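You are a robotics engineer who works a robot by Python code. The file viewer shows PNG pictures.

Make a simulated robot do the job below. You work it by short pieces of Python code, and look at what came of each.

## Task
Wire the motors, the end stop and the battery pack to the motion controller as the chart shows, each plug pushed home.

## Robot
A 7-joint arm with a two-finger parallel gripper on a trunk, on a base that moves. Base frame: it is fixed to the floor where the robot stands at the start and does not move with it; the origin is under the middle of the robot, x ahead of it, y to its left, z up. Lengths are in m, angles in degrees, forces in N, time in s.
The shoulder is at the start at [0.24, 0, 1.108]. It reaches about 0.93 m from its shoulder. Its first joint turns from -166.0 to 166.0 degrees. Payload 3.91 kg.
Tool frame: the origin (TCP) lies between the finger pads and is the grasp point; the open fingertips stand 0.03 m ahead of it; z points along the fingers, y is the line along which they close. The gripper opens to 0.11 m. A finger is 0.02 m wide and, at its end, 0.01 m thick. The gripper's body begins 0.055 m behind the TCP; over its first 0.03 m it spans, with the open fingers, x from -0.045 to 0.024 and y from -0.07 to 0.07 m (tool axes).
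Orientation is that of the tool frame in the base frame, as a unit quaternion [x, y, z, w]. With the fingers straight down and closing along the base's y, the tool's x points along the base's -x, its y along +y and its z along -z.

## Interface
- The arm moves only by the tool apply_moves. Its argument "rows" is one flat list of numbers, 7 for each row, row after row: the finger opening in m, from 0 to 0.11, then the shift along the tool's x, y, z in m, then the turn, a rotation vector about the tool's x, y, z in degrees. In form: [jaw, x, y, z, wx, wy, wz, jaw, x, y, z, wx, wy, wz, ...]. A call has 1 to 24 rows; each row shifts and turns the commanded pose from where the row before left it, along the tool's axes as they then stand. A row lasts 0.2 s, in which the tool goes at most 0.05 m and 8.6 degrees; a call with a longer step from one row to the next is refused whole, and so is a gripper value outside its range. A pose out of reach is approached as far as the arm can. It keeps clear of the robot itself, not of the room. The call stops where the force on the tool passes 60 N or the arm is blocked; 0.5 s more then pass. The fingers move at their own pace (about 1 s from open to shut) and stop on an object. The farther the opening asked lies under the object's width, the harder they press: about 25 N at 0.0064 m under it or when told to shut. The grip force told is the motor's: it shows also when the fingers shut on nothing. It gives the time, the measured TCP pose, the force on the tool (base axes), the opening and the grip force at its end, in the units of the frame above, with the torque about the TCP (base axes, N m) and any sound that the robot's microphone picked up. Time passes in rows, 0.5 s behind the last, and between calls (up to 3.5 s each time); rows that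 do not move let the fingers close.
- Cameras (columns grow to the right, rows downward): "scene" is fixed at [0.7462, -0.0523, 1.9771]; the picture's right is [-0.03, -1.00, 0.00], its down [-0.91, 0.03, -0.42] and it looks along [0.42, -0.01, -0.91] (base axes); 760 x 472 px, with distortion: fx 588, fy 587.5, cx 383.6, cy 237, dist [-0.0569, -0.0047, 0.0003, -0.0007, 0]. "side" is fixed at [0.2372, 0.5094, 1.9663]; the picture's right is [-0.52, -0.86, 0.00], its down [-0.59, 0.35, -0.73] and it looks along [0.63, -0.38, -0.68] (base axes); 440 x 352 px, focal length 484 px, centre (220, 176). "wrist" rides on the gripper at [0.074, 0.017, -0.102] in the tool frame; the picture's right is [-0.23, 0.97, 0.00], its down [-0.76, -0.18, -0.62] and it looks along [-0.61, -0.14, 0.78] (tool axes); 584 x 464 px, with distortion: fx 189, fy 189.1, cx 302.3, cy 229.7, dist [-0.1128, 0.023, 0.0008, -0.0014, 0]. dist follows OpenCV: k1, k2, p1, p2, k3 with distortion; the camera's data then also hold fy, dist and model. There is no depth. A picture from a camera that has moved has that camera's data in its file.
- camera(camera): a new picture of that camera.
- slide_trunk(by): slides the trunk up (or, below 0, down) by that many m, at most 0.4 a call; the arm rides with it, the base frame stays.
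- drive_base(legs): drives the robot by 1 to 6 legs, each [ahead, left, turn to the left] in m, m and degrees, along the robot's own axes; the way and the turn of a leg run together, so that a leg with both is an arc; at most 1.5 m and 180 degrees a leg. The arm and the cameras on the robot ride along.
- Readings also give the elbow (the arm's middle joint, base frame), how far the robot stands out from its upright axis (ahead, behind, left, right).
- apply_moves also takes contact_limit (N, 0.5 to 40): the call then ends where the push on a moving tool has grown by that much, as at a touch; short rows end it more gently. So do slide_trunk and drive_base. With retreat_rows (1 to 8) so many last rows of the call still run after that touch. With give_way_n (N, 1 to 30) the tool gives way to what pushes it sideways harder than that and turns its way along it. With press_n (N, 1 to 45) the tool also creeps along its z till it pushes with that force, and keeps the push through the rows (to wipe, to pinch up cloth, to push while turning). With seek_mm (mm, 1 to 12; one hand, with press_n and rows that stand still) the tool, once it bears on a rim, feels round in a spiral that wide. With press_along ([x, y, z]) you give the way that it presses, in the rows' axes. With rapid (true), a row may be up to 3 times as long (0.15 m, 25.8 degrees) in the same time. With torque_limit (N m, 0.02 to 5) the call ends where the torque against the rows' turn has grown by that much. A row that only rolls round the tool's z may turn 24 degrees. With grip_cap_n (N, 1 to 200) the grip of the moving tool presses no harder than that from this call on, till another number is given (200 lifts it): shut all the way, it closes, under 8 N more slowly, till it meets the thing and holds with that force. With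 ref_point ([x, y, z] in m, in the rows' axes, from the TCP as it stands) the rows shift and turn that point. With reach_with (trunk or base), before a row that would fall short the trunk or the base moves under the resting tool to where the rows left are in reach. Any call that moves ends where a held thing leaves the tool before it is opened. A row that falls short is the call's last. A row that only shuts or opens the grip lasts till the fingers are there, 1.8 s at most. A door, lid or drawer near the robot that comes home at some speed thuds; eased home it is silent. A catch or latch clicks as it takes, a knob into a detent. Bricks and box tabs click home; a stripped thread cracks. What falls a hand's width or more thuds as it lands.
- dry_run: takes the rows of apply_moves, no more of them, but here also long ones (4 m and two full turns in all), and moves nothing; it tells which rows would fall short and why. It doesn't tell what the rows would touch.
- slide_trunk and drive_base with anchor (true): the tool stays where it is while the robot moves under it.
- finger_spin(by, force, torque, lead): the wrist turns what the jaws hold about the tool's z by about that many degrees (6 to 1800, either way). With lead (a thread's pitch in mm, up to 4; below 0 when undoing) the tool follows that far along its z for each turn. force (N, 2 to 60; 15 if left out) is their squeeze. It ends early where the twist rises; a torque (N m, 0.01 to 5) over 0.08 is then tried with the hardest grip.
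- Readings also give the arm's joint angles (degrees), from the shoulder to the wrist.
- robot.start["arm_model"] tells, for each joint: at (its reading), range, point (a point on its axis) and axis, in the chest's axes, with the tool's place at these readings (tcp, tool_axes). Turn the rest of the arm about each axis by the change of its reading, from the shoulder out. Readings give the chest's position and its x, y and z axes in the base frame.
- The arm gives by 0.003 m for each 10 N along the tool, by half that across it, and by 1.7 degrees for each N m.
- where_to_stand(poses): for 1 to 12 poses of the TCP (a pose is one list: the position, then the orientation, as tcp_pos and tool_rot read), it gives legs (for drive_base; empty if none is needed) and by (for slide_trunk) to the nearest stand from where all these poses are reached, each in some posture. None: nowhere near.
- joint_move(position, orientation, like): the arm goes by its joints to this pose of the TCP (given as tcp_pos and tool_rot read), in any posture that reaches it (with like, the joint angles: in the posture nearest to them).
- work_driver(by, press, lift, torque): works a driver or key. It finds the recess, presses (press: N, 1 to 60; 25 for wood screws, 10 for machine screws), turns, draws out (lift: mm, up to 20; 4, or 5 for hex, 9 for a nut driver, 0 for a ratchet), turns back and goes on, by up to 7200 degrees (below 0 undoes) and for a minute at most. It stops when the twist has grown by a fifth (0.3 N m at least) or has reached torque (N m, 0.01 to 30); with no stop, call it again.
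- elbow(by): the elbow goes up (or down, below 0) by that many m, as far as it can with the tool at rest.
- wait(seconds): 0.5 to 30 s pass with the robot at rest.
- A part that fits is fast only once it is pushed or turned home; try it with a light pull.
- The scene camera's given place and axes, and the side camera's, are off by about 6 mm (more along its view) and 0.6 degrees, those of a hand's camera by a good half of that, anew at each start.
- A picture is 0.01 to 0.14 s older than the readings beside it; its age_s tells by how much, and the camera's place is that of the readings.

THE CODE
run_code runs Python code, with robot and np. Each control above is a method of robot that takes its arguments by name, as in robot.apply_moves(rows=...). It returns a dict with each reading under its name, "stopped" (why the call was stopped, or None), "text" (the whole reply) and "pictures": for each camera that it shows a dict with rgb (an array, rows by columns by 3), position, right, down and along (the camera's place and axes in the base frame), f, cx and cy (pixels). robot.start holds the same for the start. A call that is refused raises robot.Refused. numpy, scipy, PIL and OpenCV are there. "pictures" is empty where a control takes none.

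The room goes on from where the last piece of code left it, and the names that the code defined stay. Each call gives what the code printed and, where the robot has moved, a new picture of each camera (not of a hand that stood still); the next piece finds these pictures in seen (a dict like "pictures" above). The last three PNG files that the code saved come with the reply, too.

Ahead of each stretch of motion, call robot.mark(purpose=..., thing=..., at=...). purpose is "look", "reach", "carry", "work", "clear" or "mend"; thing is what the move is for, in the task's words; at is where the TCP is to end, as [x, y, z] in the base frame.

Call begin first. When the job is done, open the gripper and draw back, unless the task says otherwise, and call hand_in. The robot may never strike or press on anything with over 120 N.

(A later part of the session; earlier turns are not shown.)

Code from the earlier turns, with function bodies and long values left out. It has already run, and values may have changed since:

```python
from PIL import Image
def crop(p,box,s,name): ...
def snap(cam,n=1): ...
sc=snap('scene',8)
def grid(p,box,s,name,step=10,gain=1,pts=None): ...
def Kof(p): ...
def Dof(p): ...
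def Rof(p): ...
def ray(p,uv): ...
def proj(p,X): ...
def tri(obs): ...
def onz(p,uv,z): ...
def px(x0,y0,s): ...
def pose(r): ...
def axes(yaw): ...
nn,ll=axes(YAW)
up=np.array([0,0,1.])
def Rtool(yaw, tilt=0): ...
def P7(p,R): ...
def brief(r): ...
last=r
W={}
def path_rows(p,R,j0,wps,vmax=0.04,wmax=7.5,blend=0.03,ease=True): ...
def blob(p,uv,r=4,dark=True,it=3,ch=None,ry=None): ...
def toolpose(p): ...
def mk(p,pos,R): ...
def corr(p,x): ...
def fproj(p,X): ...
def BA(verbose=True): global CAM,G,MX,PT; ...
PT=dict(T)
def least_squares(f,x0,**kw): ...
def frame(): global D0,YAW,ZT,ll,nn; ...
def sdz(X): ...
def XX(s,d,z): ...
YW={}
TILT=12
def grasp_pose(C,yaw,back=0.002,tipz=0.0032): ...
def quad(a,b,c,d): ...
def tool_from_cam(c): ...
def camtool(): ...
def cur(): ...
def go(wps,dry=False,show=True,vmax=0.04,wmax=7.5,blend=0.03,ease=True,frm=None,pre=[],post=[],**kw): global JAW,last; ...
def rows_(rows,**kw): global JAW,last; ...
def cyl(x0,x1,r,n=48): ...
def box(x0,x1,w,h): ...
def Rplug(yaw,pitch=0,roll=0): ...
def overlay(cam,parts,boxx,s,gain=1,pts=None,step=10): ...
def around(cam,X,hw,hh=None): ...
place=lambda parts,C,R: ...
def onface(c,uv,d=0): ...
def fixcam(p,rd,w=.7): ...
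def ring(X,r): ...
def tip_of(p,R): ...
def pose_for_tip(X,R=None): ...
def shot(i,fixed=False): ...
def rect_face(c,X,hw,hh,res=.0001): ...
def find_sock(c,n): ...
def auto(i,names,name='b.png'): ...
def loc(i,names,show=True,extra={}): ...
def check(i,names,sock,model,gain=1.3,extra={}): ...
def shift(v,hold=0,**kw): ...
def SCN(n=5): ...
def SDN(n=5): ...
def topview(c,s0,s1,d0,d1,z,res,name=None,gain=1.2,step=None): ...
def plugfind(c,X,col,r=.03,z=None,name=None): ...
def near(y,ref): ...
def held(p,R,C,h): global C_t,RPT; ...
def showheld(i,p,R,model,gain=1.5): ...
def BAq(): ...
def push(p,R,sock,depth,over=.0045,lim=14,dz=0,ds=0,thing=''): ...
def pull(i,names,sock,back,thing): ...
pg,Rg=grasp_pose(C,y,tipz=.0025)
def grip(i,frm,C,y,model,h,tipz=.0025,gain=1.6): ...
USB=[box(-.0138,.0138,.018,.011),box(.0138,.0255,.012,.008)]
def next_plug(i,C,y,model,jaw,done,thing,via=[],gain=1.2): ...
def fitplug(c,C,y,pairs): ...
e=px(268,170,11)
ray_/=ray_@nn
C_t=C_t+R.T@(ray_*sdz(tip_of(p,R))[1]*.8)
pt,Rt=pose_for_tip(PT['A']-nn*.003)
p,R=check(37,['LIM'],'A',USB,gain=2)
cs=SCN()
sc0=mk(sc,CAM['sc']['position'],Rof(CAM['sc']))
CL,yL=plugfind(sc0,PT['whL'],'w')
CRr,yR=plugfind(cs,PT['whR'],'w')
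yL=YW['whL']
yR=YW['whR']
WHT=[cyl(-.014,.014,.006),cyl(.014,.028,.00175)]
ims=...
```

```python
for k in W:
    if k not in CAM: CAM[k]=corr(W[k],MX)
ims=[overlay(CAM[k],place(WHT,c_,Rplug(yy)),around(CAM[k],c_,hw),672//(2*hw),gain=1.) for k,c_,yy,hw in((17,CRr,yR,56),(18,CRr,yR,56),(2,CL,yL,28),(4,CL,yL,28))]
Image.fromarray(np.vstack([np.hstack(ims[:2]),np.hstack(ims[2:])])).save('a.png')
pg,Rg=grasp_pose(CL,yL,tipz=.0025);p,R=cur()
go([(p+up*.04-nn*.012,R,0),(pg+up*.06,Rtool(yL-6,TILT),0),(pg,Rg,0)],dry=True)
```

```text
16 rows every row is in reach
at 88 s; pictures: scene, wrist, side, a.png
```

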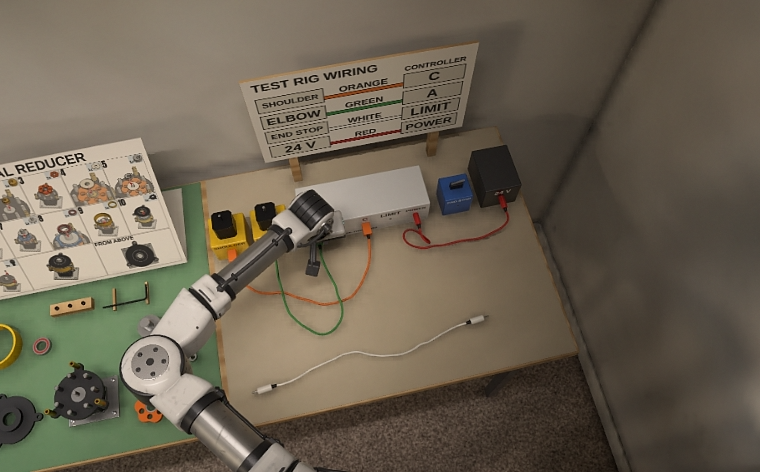

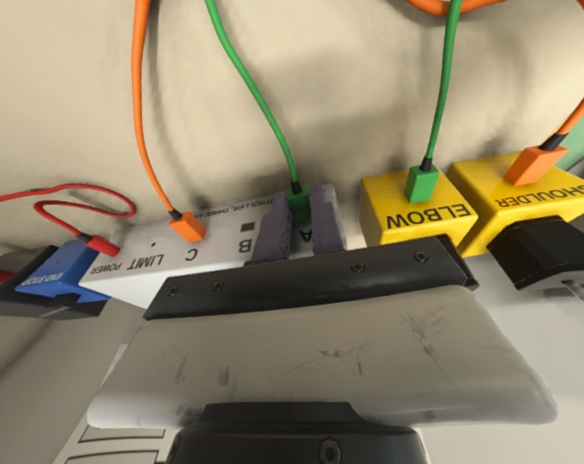

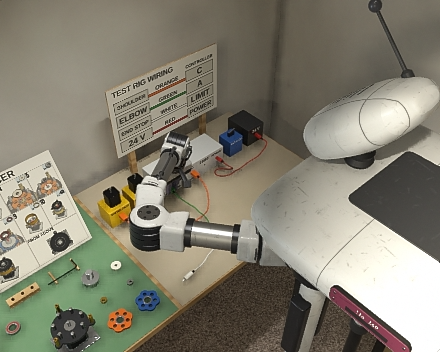

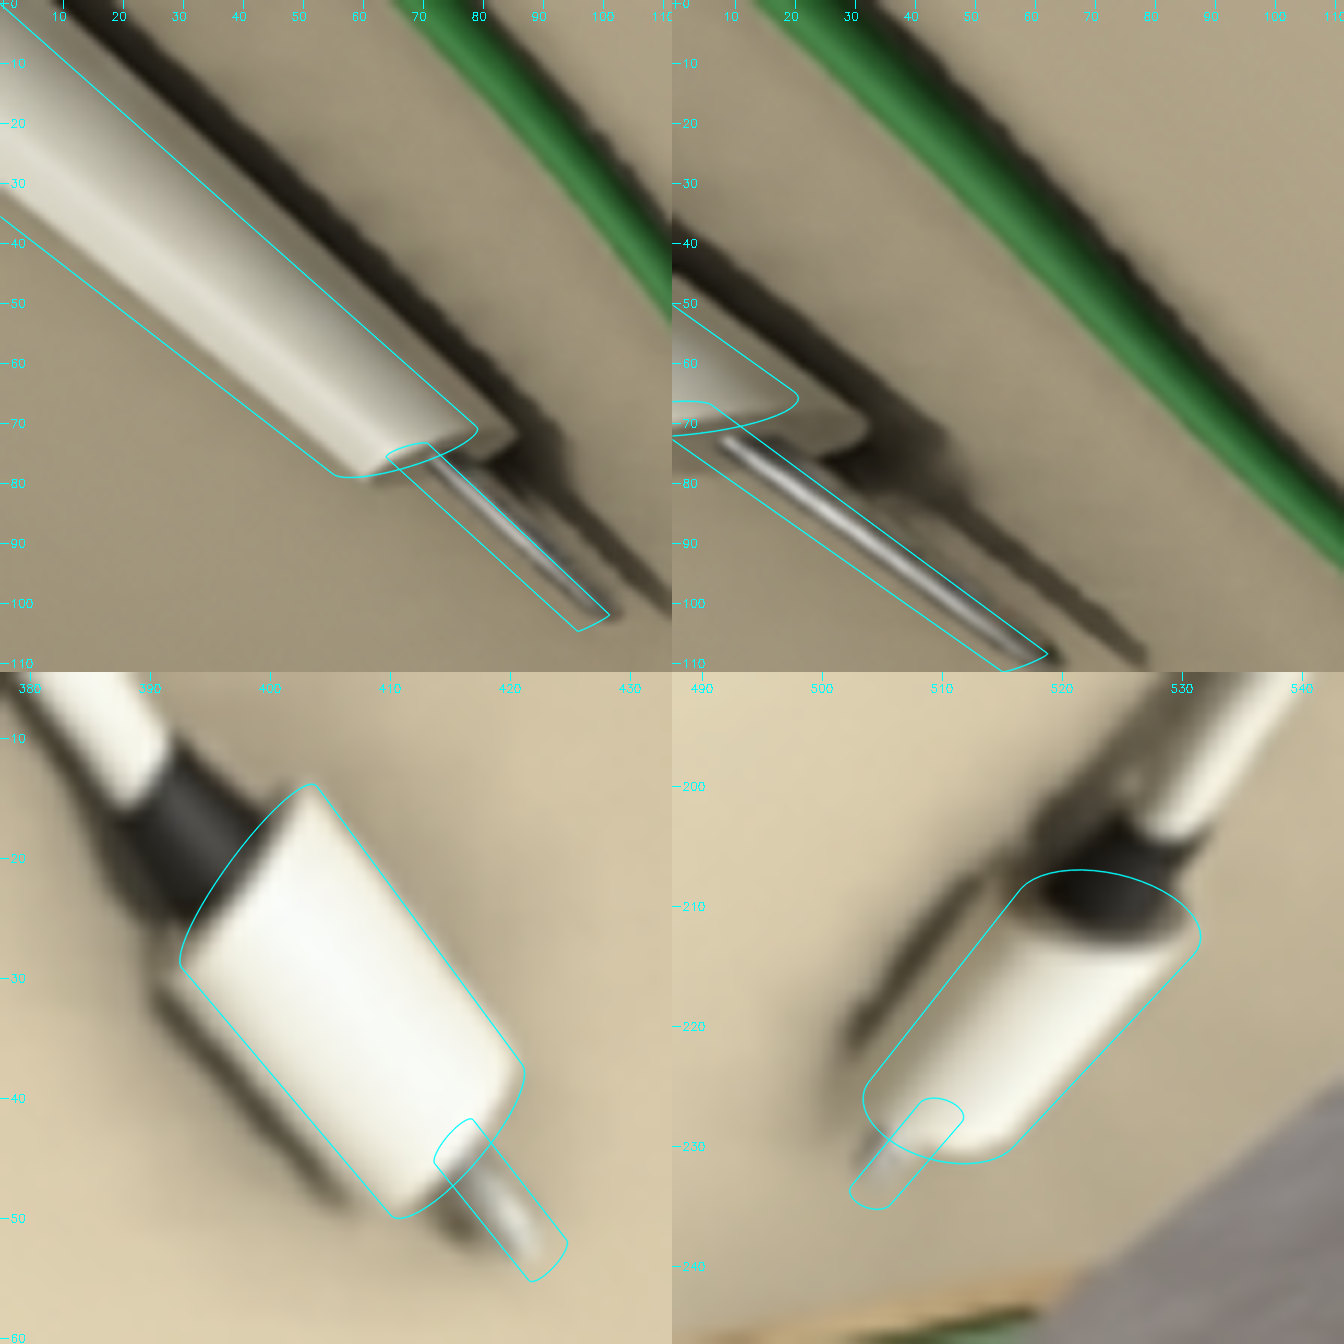

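```python
WHT=[cyl(-.014,.014,.00575),cyl(.014,.028,.00175)];LT=.028
C,y=CL.copy(),yL;C[2]=ZT+.0055
frm=next_plug(39,C,y,WHT,.032,'green cable plug in A','white cable, plug for LIMIT',gain=1)
```

```text
{'stopped': None, 'time_s': 88.9, 'tcp_pos': [1.2776, 0.0695, 0.8682], 'tool_rot': [-0.101, 0.989, 0.008, 0.111], 'force': [0.0, 0.5, -0.4], 'ft_torque': [0.01, -0.01, -0.02], 'opening': 0.0318, 'finger_force': 0.0, 'joint angles': [-47.4, 92.1, 97.3, 100.9, -80.1, -74.9, -56.4]}
{'stopped': None, 'time_s': 92.4, 'tcp_pos': [0.9784, 0.1652, 0.8599], 'tool_rot': [0.797, -0.595, -0.086, -0.064], 'force': [0.2, -0.6, -0.5], 'ft_torque': [-0.03, -0.01, 0.0], 'opening': 0.0318, 'finger_force': 0.1, 'joint angles': [-86.0, 96.2, 100.9, 142.3, -79.4, -89.4, -152.8]}
at 92 s; pictures: scene, wrist, side, a.png
```

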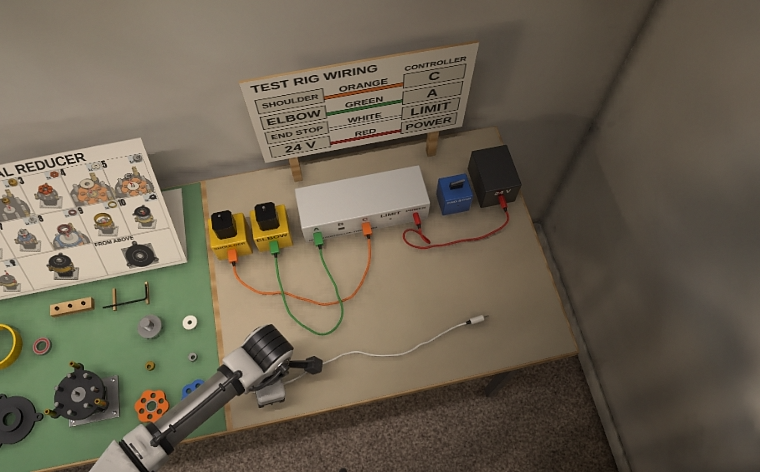

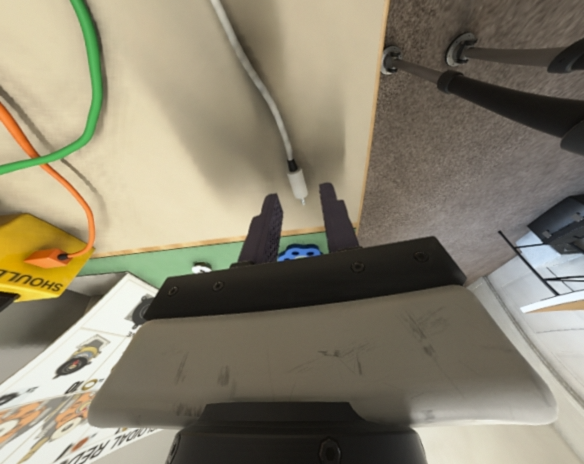

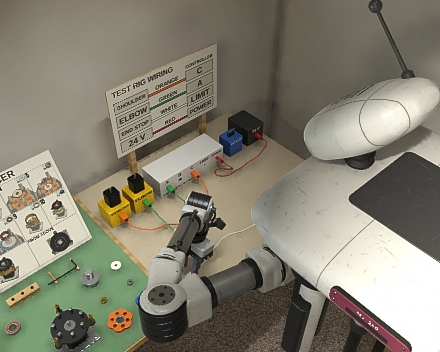

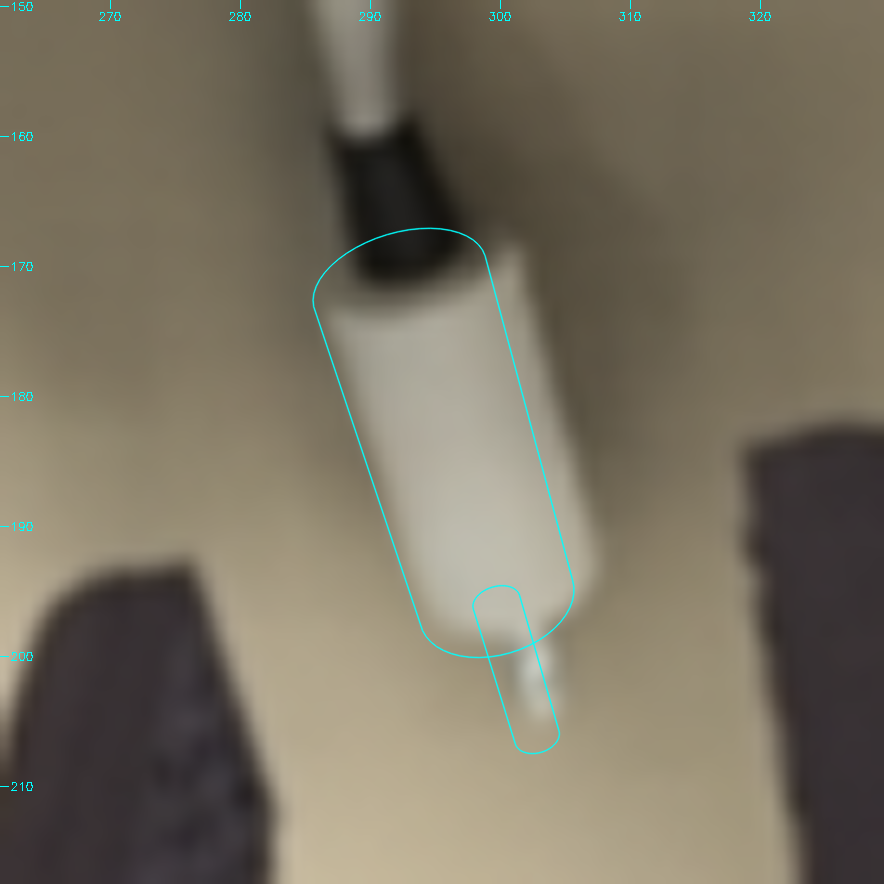

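```python
C=C+axes(y)[1]*.0015-axes(y)[0]*.001
WHT=[cyl(-.014,.014,.006),cyl(.014,.028,.00175)]
p,R=grip(40,frm,C,y,WHT,.0055,gain=1.3)
```

```text
[0.98044614 0.16486502 0.83428344]
{'stopped': None, 'time_s': 93.8, 'tcp_pos': [0.9816, 0.1654, 0.8353], 'tool_rot': [0.798, -0.594, -0.085, -0.062], 'force': [0.3, 0.0, 0.1], 'ft_torque': [0.01, 0.03, -0.01], 'opening': 0.0318, 'finger_force': 0.0, 'joint angles': [-85.0, 93.9, 105.3, 140.9, -75.1, -88.3, -153.2]}
{'stopped': None, 'time_s': 94.6, 'tcp_pos': [0.9816, 0.1654, 0.8354], 'tool_rot': [0.798, -0.594, -0.085, -0.062], 'force': [-0.7, 0.4, -0.3], 'ft_torque': [-0.02, 0.04, 0.01], 'opening': 0.0118, 'finger_force': 24.6, 'joint angles': [-85.0, 93.9, 105.3, 140.9, -75.1, -88.3, -153.2]}
raw z [0.9811 0.1669 0.8346]
in hand [-0.0017  0.0011  0.0282] [-0.978  0.     0.211]
at 95 s; pictures: scene, wrist, side, a.png
```

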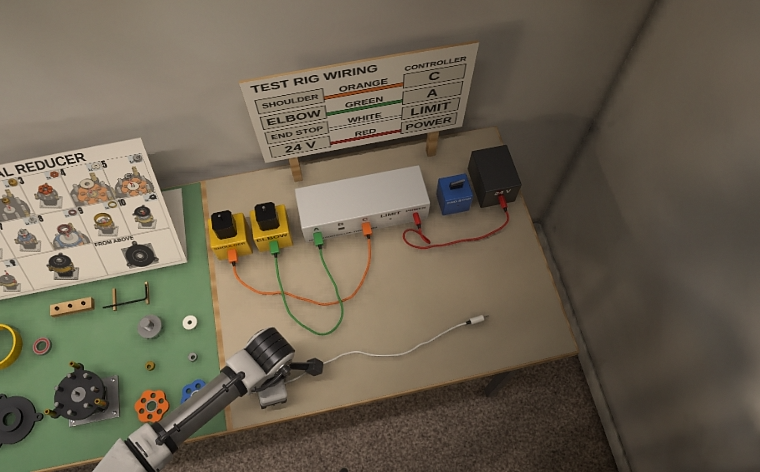

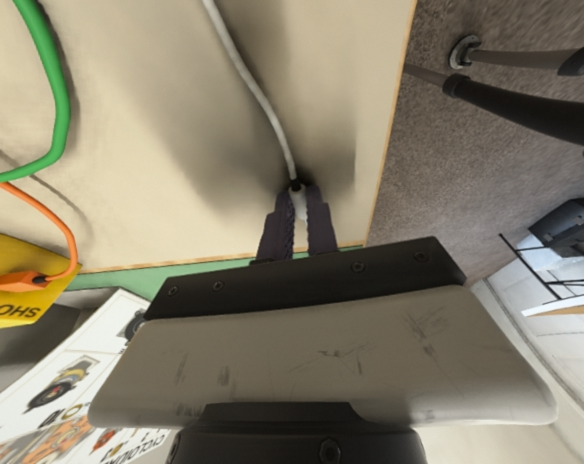

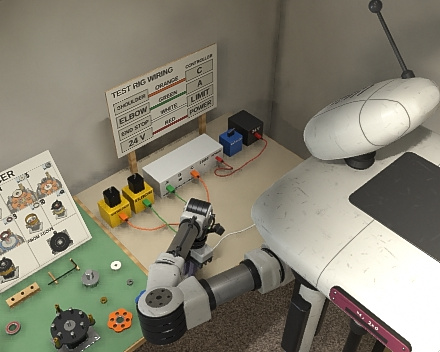

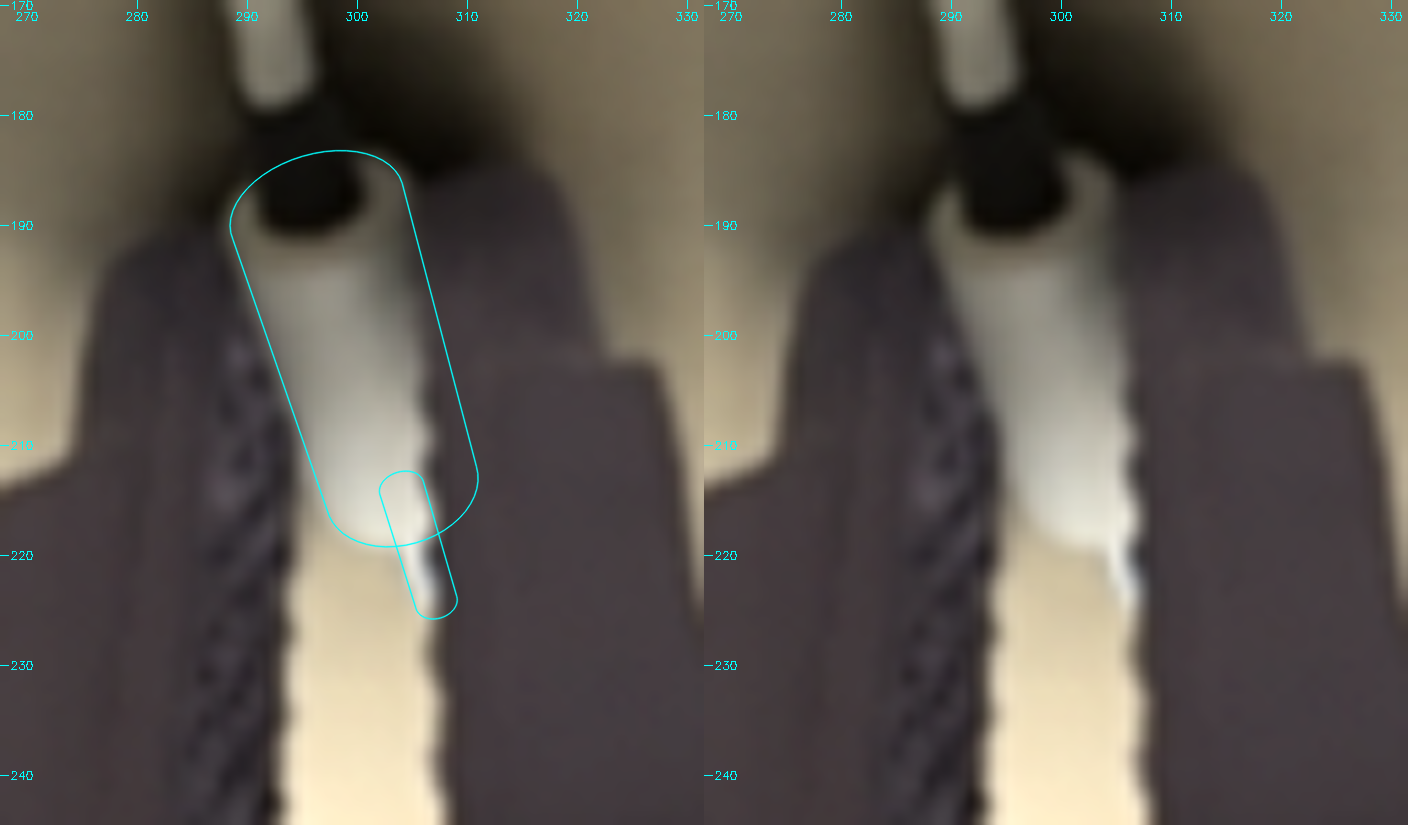

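```python
pt,Rt=pose_for_tip(PT['LIM']-nn*.012)
robot.mark(purpose='carry',thing='white cable plug to LIMIT',at=list(pt))
go([(p+up*.06,R,0),(XX(-.22,.25,.905),Rtool(55,TILT),0),(XX(-.345,.135,.878),Rtool(16,TILT),0),(pt,Rt,0)],frm=(p,R))
p,R=check(41,['B','ES'],'LIM',WHT,gain=1.4)
```

```text
{'stopped': None, 'time_s': 98.5, 'tcp_pos': [1.2911, -0.0962, 0.8706], 'tool_rot': [-0.098, 0.989, 0.009, 0.107], 'force': [-0.1, 0.3, -0.2], 'ft_torque': [0.05, 0.0, -0.04], 'opening': 0.0118, 'finger_force': 25.0, 'joint angles': [-27.3, 92.6, 97.3, 96.8, -80.0, -78.2, -71.9]}
loc [ 0.0005 -0.0005  0.0004  0.0003  0.0003  0.0007] res px 0.06
tip - socket (s,d,z) mm [-0.87 10.39  3.18] axis [-0.0022  1.      0.003 ]
at 99 s; pictures: scene, wrist, side, b.png, a.png
```

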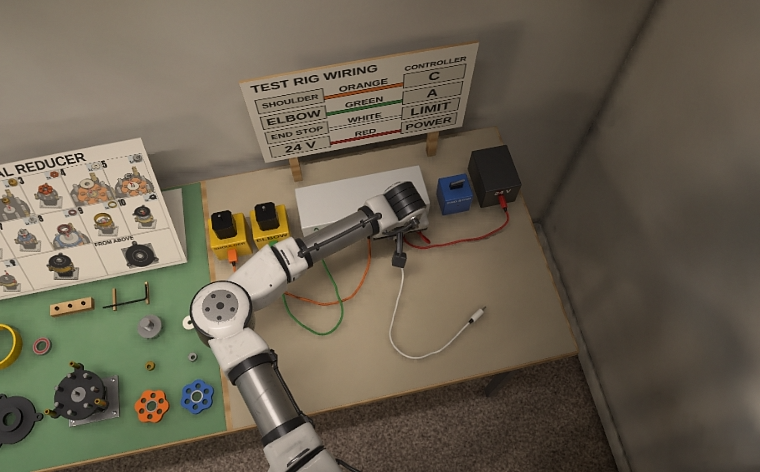

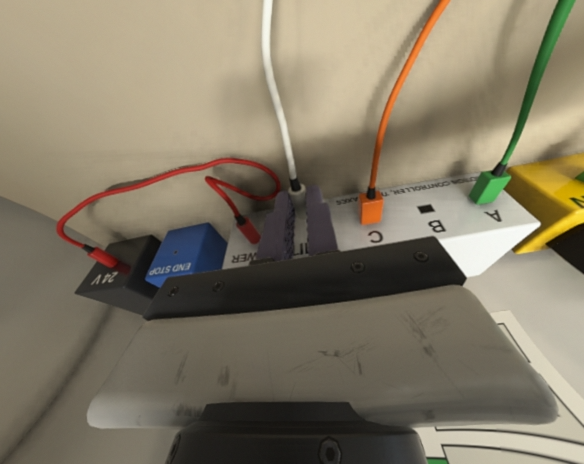

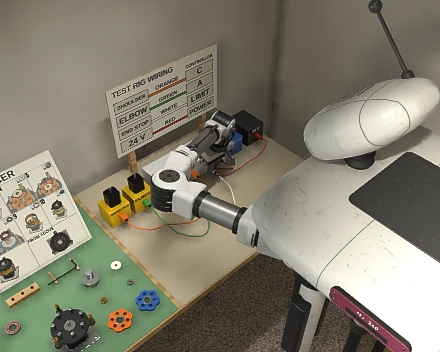

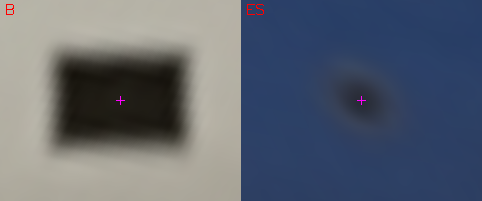

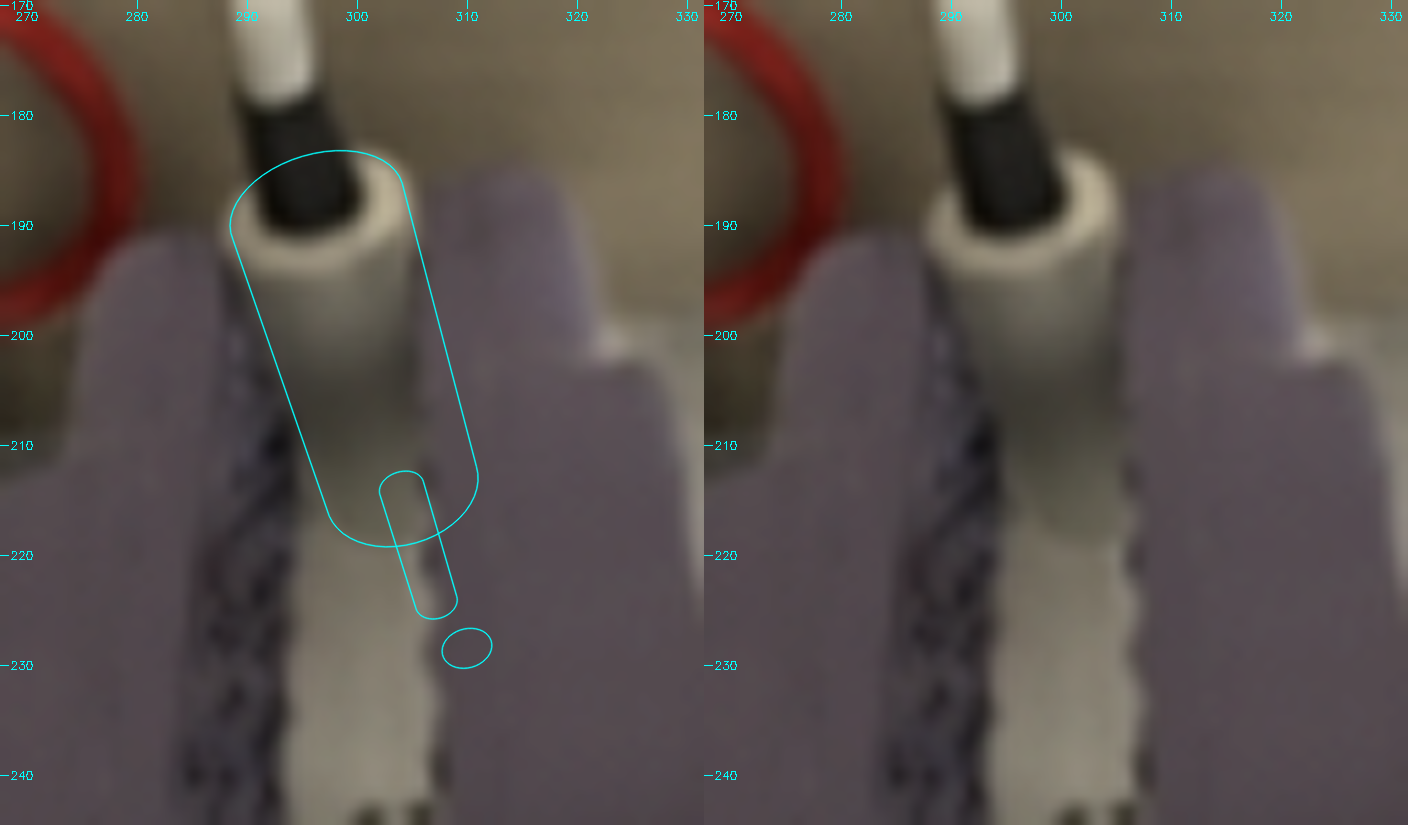

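```python
pt,Rt=pose_for_tip(PT['LIM']-nn*.003)
go([(pose_for_tip(PT['LIM']-nn*.0055)[0],Rt,0),(pt,Rt,0)],frm=(p,R),vmax=.003,blend=.001)
p,R=check(42,['B','ES'],'LIM',WHT,gain=1.6)
```

```text
{'stopped': None, 'time_s': 99.8, 'tcp_pos': [1.298, -0.0932, 0.8652], 'tool_rot': [-0.099, 0.989, 0.008, 0.107], 'force': [0.1, 0.5, 0.4], 'ft_torque': [0.01, -0.02, -0.01], 'opening': 0.0117, 'finger_force': 24.6, 'joint angles': [-27.0, 92.1, 97.5, 95.5, -79.7, -77.9, -71.1]}
loc [ 0.0001 -0.0004 -0.0009  0.0002 -0.      0.0001] res px 0.03
tip - socket (s,d,z) mm [-0.29  4.54 -1.11] axis [-1.3e-03  1.0e+00  7.0e-04]
at 100 s; pictures: scene, wrist, side, b.png, a.png
```

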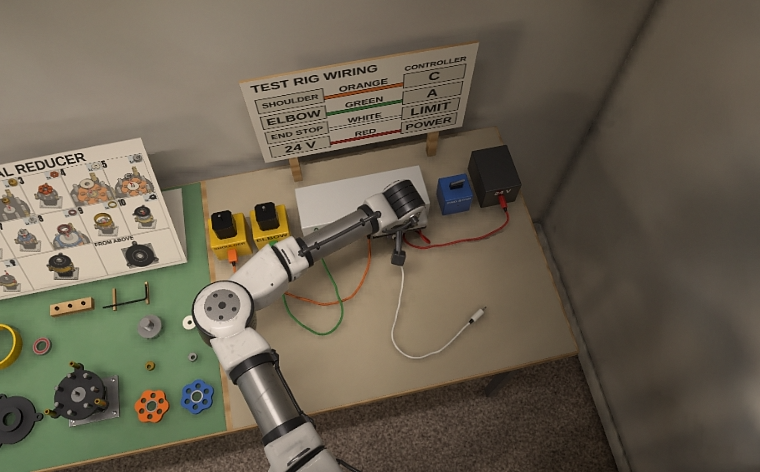

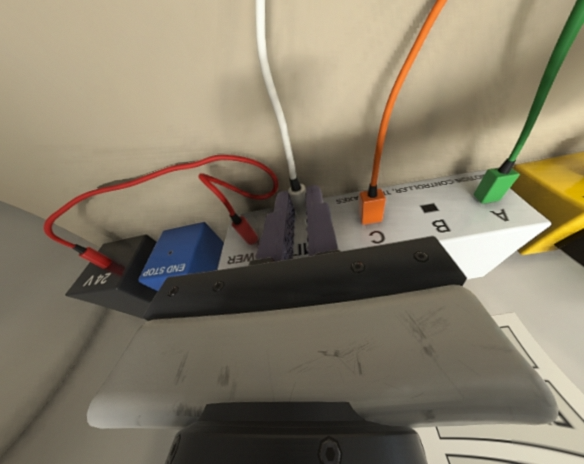

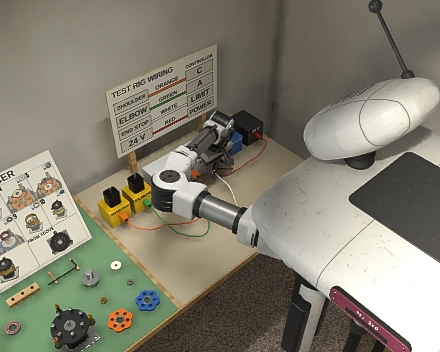

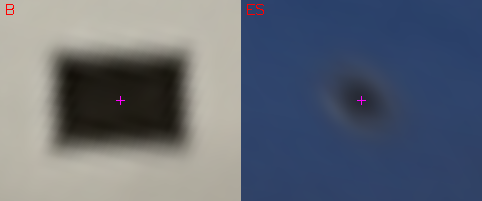

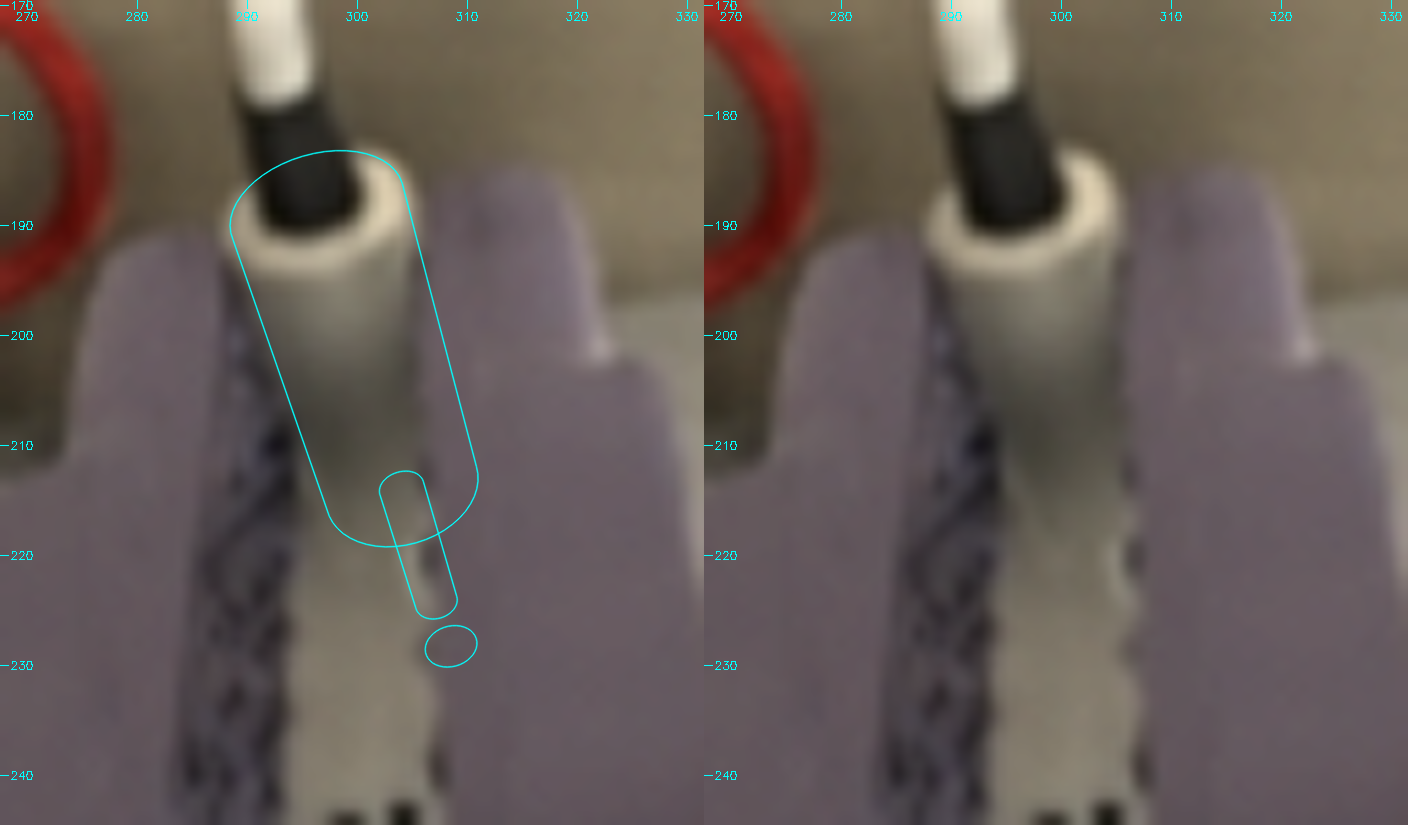

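```python
push(p,R,'LIM',.014,over=.004,lim=12,dz=0,thing='white cable plug into LIMIT')
p,R=check(43,['B','ES'],'LIM',WHT,gain=2)
```

```text
{'stopped': "stopped in row 11: the force on the tool changed by as much as was asked; the commanded pose now lies on the row's line, as far along as the tool got", 'time_s': 102.5, 'tcp_pos': [1.313, -0.0884, 0.8687], 'tool_rot': [-0.098, 0.99, 0.007, 0.105], 'force': [2.6, -1.3, 2.2], 'ft_torque': [-0.03, -0.11, -0.03], 'opening': 0.0117, 'finger_force': 25.1, 'joint angles': [-26.0, 91.6, 96.7, 91.8, -80.3, -78.3, -68.1]}
heard None
loc [-0.0009 -0.0004 -0.0001  0.0002 -0.0006  0.0006] res px 0.05
tip - socket (s,d,z) mm [  0.07 -11.3    1.56] axis [-0.0044  1.     -0.0042]
at 102 s; pictures: scene, wrist, side, b.png, a.png
```

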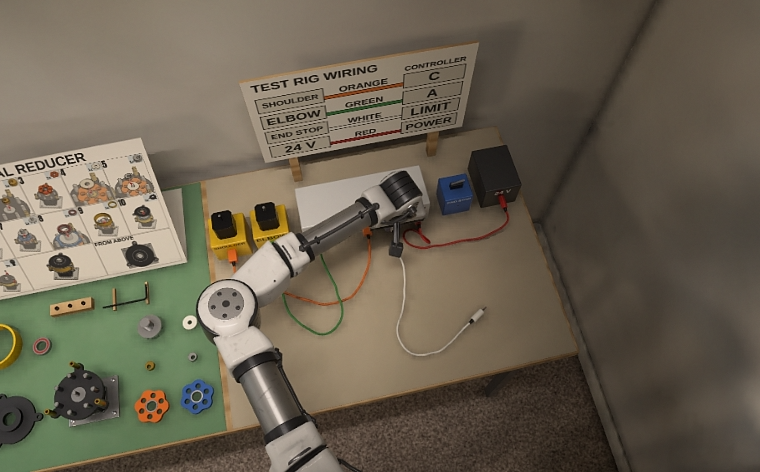

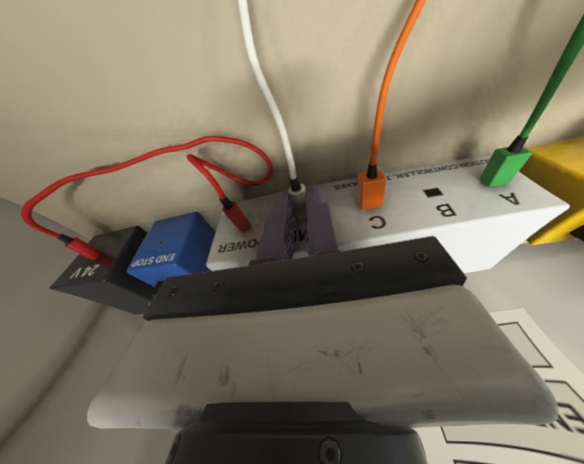

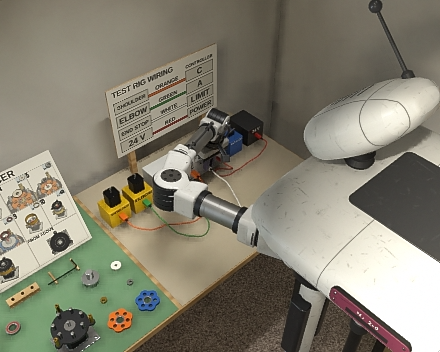

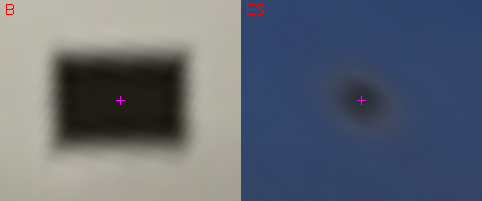

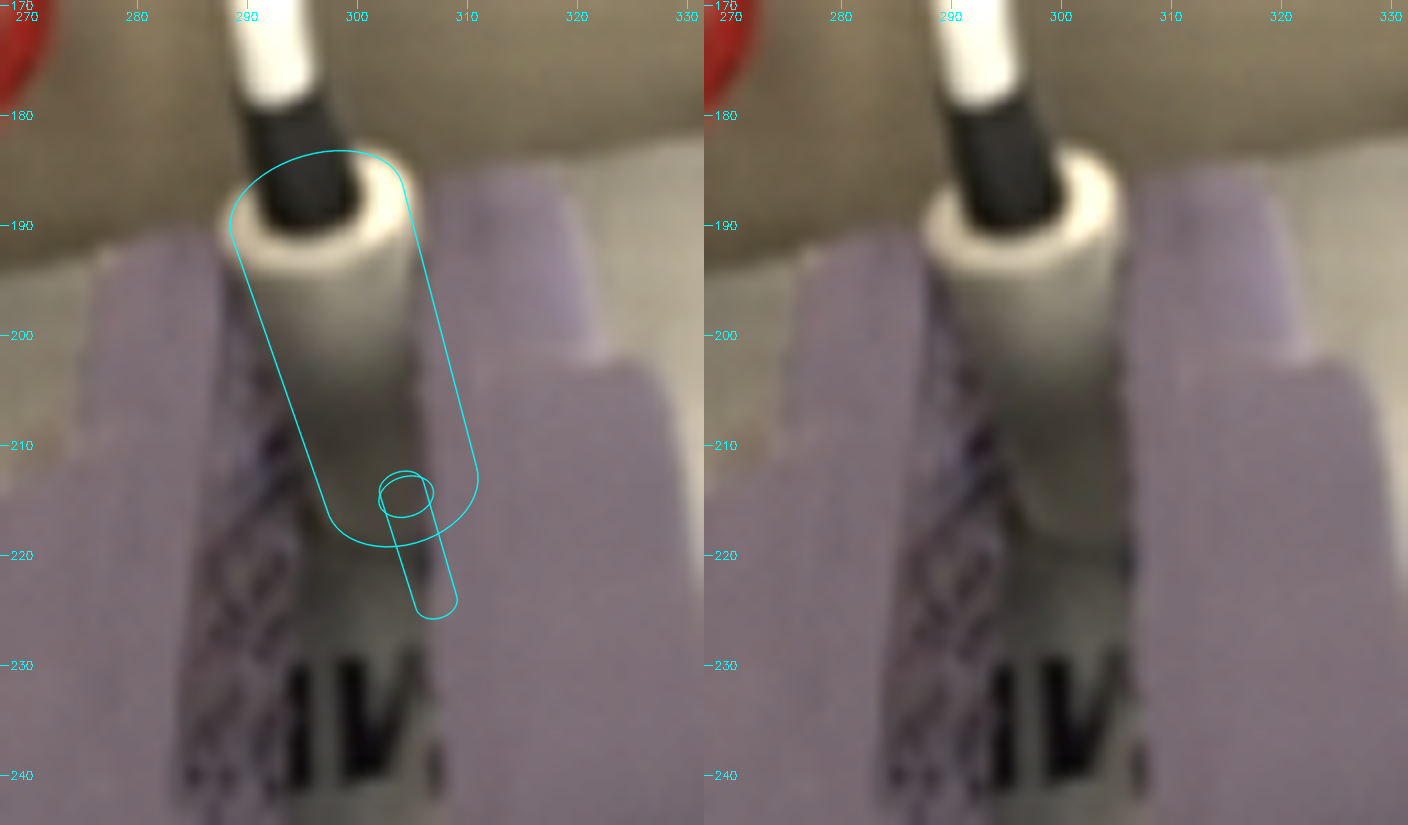

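```python
go([(p+nn*.008+up*.0005,R,0)],frm=(p,R),vmax=.002,ease=False,contact_limit=24)
print('heard',last.get('heard'))
p,R=check(44,['B','ES'],'LIM',WHT,gain=2)
```

```text
{'stopped': None, 'time_s': 103.8, 'tcp_pos': [1.3145, -0.09, 0.8688], 'tool_rot': [-0.098, 0.99, 0.01, 0.099], 'force': [-10.1, -2.0, 2.6], 'ft_torque': [-0.04, 0.18, -0.02], 'opening': 0.0117, 'finger_force': 25.2, 'joint angles': [-25.3, 91.5, 96.6, 90.5, -80.8, -79.0, -67.5]}
heard snap
loc [ 0.0007 -0.0002  0.0001  0.0001  0.0004  0.0003] res px 0.02
tip - socket (s,d,z) mm [  0.14 -13.18   1.49] axis [-8.000e-04  9.999e-01 -1.450e-02]
at 104 s; pictures: scene, wrist, side, b.png, a.png
```

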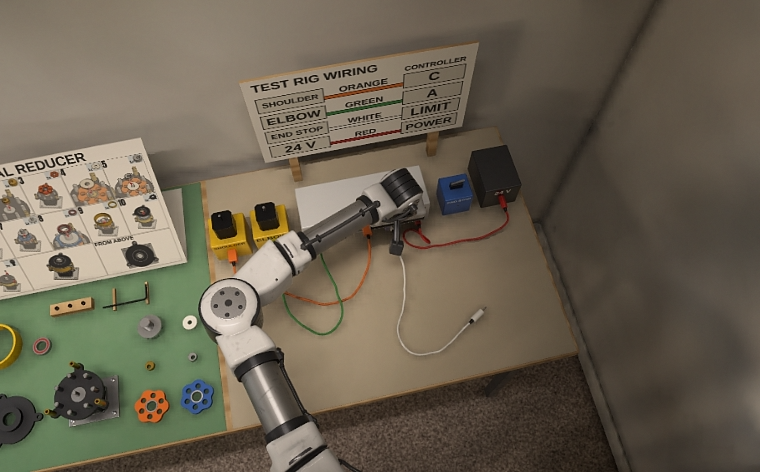

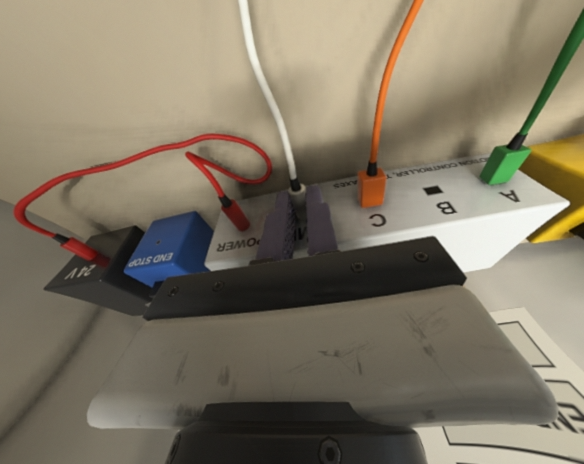

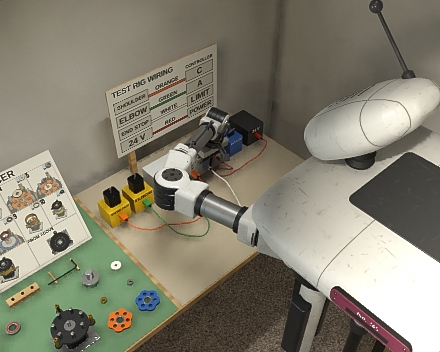

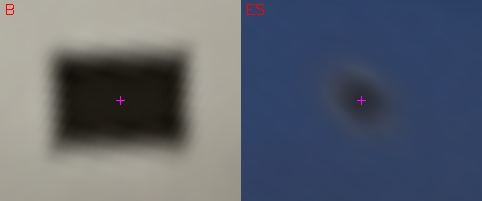

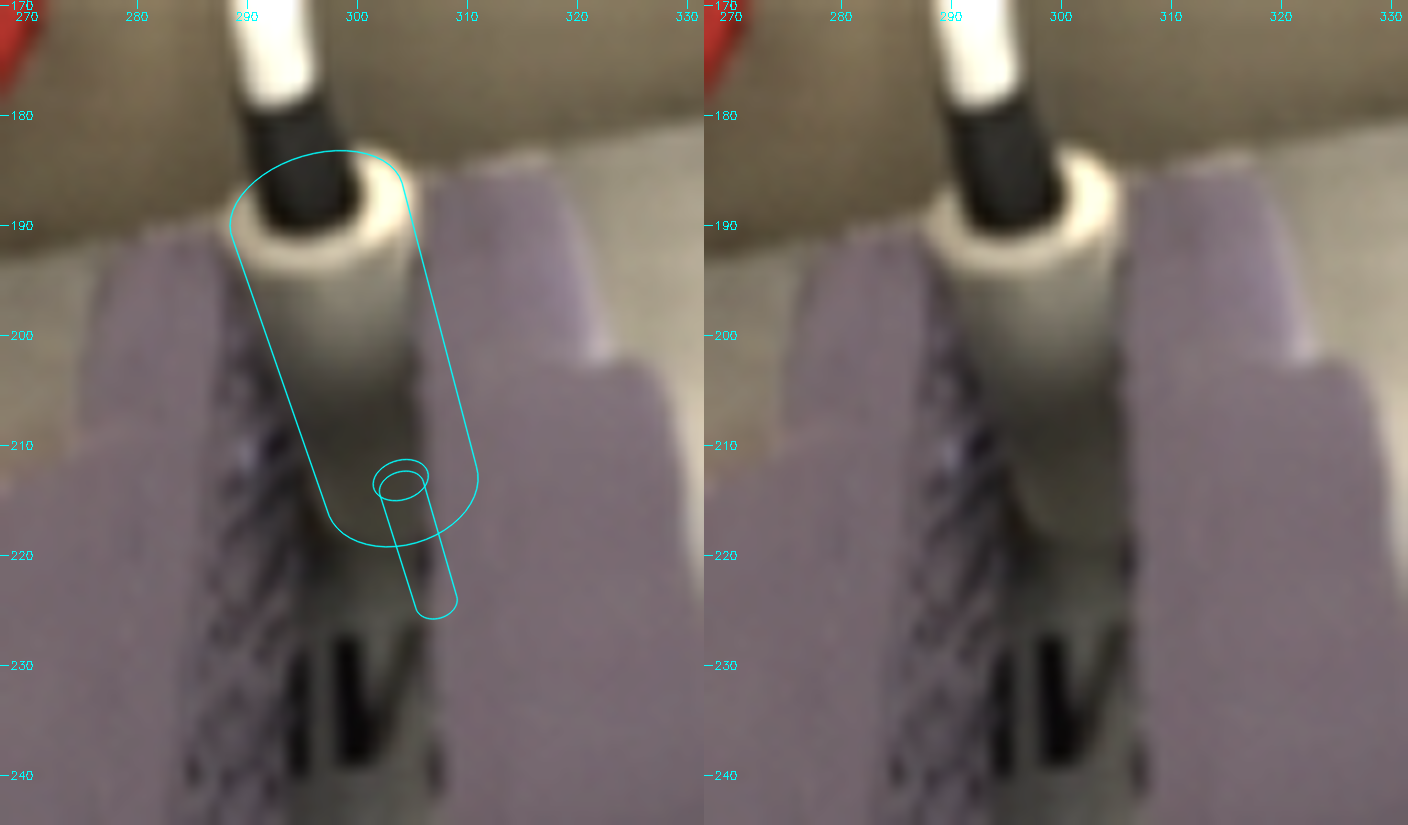

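```python
pull(45,['B','ES'],'LIM',.0058,'the white plug in LIMIT')
cs=SCN()
C,y=plugfind(cs,onz(cs,(477,315),ZT+.006),'w',name='b.png');y=near(y,-45);C[2]=ZT+.0055
p,R=tool_from_cam(CAM[45]);dep=(tip_of(p,R)-PT['LIM'])@nn
if dep>.0124 and np.array(last['mean force'])@nn>1.2:
    frm=next_plug(46,C,y,WHT,.028,'white cable plug in LIMIT','white cable, plug for the end stop',gain=1.1)
```

```text
{'stopped': None, 'time_s': 104.5, 'tcp_pos': [1.314, -0.0898, 0.8684], 'tool_rot': [-0.099, 0.989, 0.009, 0.107], 'force': [6.1, -2.8, 2.0], 'ft_torque': [-0.06, -0.16, -0.15], 'opening': 0.0117, 'finger_force': 24.9, 'joint angles': [-25.9, 91.4, 96.6, 91.7, -79.8, -78.5, -68.2]}
pull N 3.46 [ 4.12 -2.9   1.63] None
loc [ 0.0003 -0.0001  0.0002  0.0001  0.0002  0.0004] res px 0.03
tip - socket [  0.15 -13.07   1.69]
plug [-0.4781  0.2441  0.8084] yaw 132.6 size [0.0105 0.0269]
{'stopped': None, 'time_s': 105.7, 'tcp_pos': [1.314, -0.0897, 0.8683], 'tool_rot': [-0.098, 0.989, 0.009, 0.108], 'force': [-0.6, 0.1, -0.3], 'ft_torque': [-0.02, 0.01, 0.0], 'opening': 0.0276, 'finger_force': 0.1, 'joint angles': [-25.9, 91.4, 96.5, 91.7, -79.7, -78.4, -68.1]}
{'stopped': None, 'time_s': 108.5, 'tcp_pos': [1.1175, -0.2563, 0.8592], 'tool_rot': [0.4, 0.911, -0.043, 0.091], 'force': [-1.1, 0.2, 0.3], 'ft_torque': [0.01, -0.03, 0.0], 'opening': 0.0276, 'finger_force': 0.0, 'joint angles': [-18.0, 90.4, 97.0, 119.3, -78.9, -75.3, -45.0]}
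at 108 s; pictures: scene, wrist, side, b.png, a.png
```

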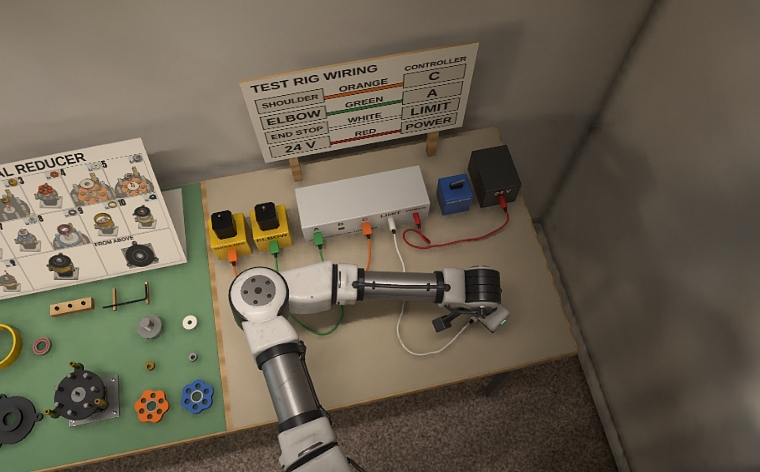

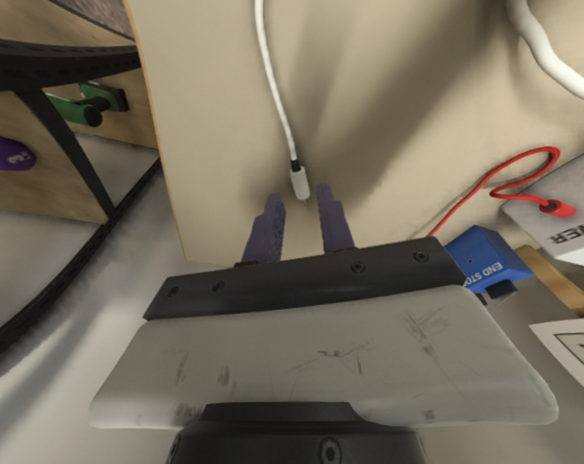

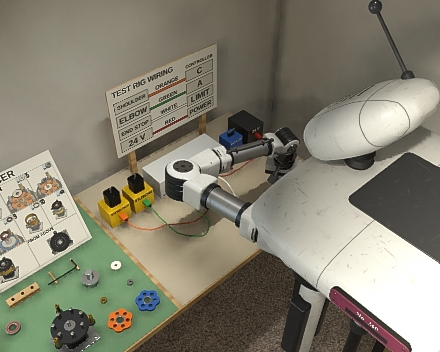

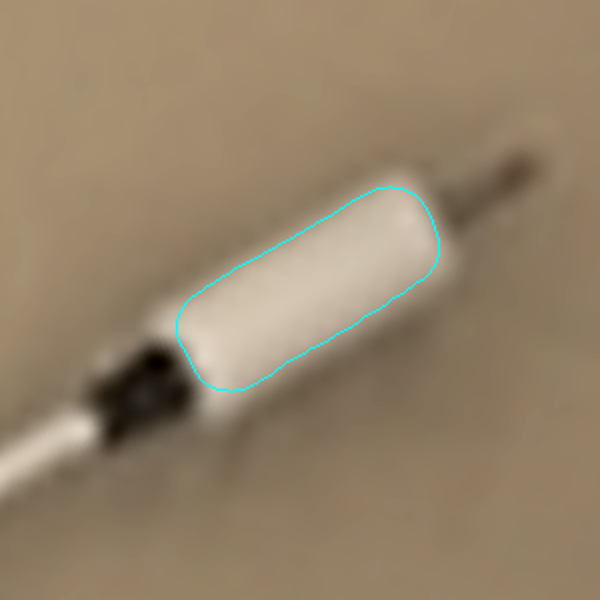

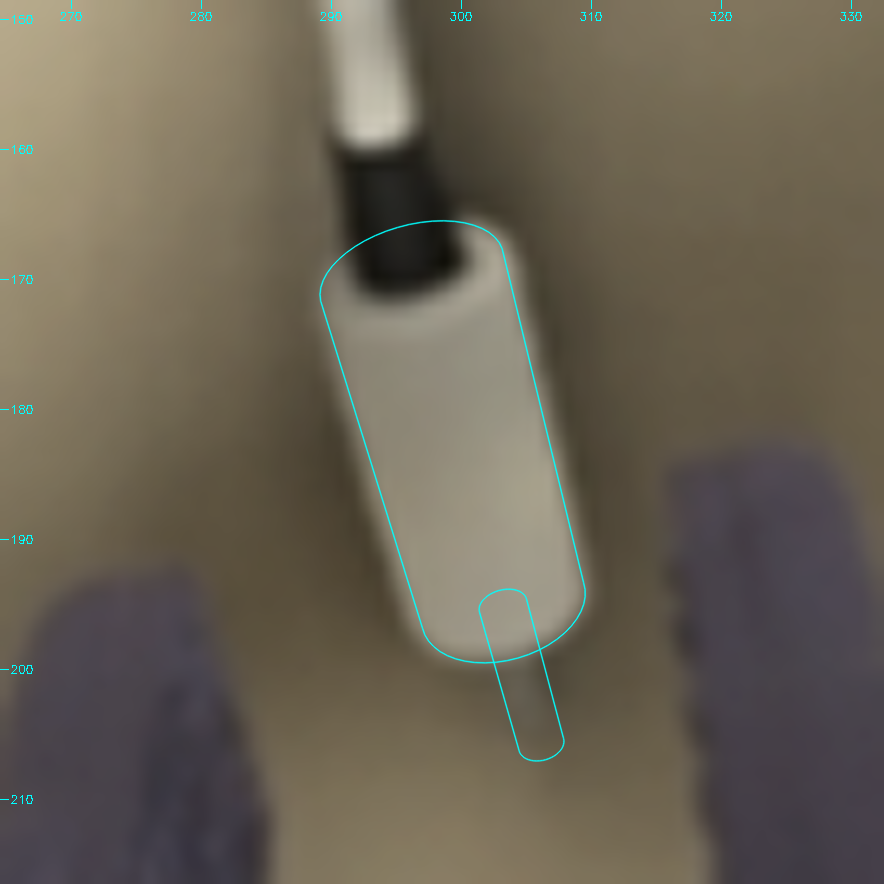

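```python
y-=1.2
p,R=grip(47,frm,C,y,WHT,.0051,gain=1.5)
```

```text
[ 1.11747026 -0.25485839  0.83428344]
{'stopped': None, 'time_s': 109.9, 'tcp_pos': [1.1159, -0.2554, 0.8346], 'tool_rot': [0.407, 0.908, -0.044, 0.094], 'force': [0.0, 0.4, -0.3], 'ft_torque': [0.01, -0.01, 0.01], 'opening': 0.0276, 'finger_force': 0.1, 'joint angles': [-18.3, 88.8, 100.3, 119.2, -75.5, -72.9, -44.5]}
{'stopped': None, 'time_s': 110.6, 'tcp_pos': [1.1158, -0.2555, 0.8346], 'tool_rot': [0.407, 0.907, -0.042, 0.096], 'force': [-0.4, 0.5, -0.2], 'ft_torque': [0.02, 0.0, 0.0], 'opening': 0.0118, 'finger_force': 25.4, 'joint angles': [-18.3, 88.8, 100.3, 119.4, -75.2, -72.9, -44.7]}
raw z [ 1.1164 -0.2539  0.8348]
in hand [-0.0032  0.0012  0.0284] [-0.978  0.     0.209]
at 111 s; pictures: scene, wrist, side, a.png
```

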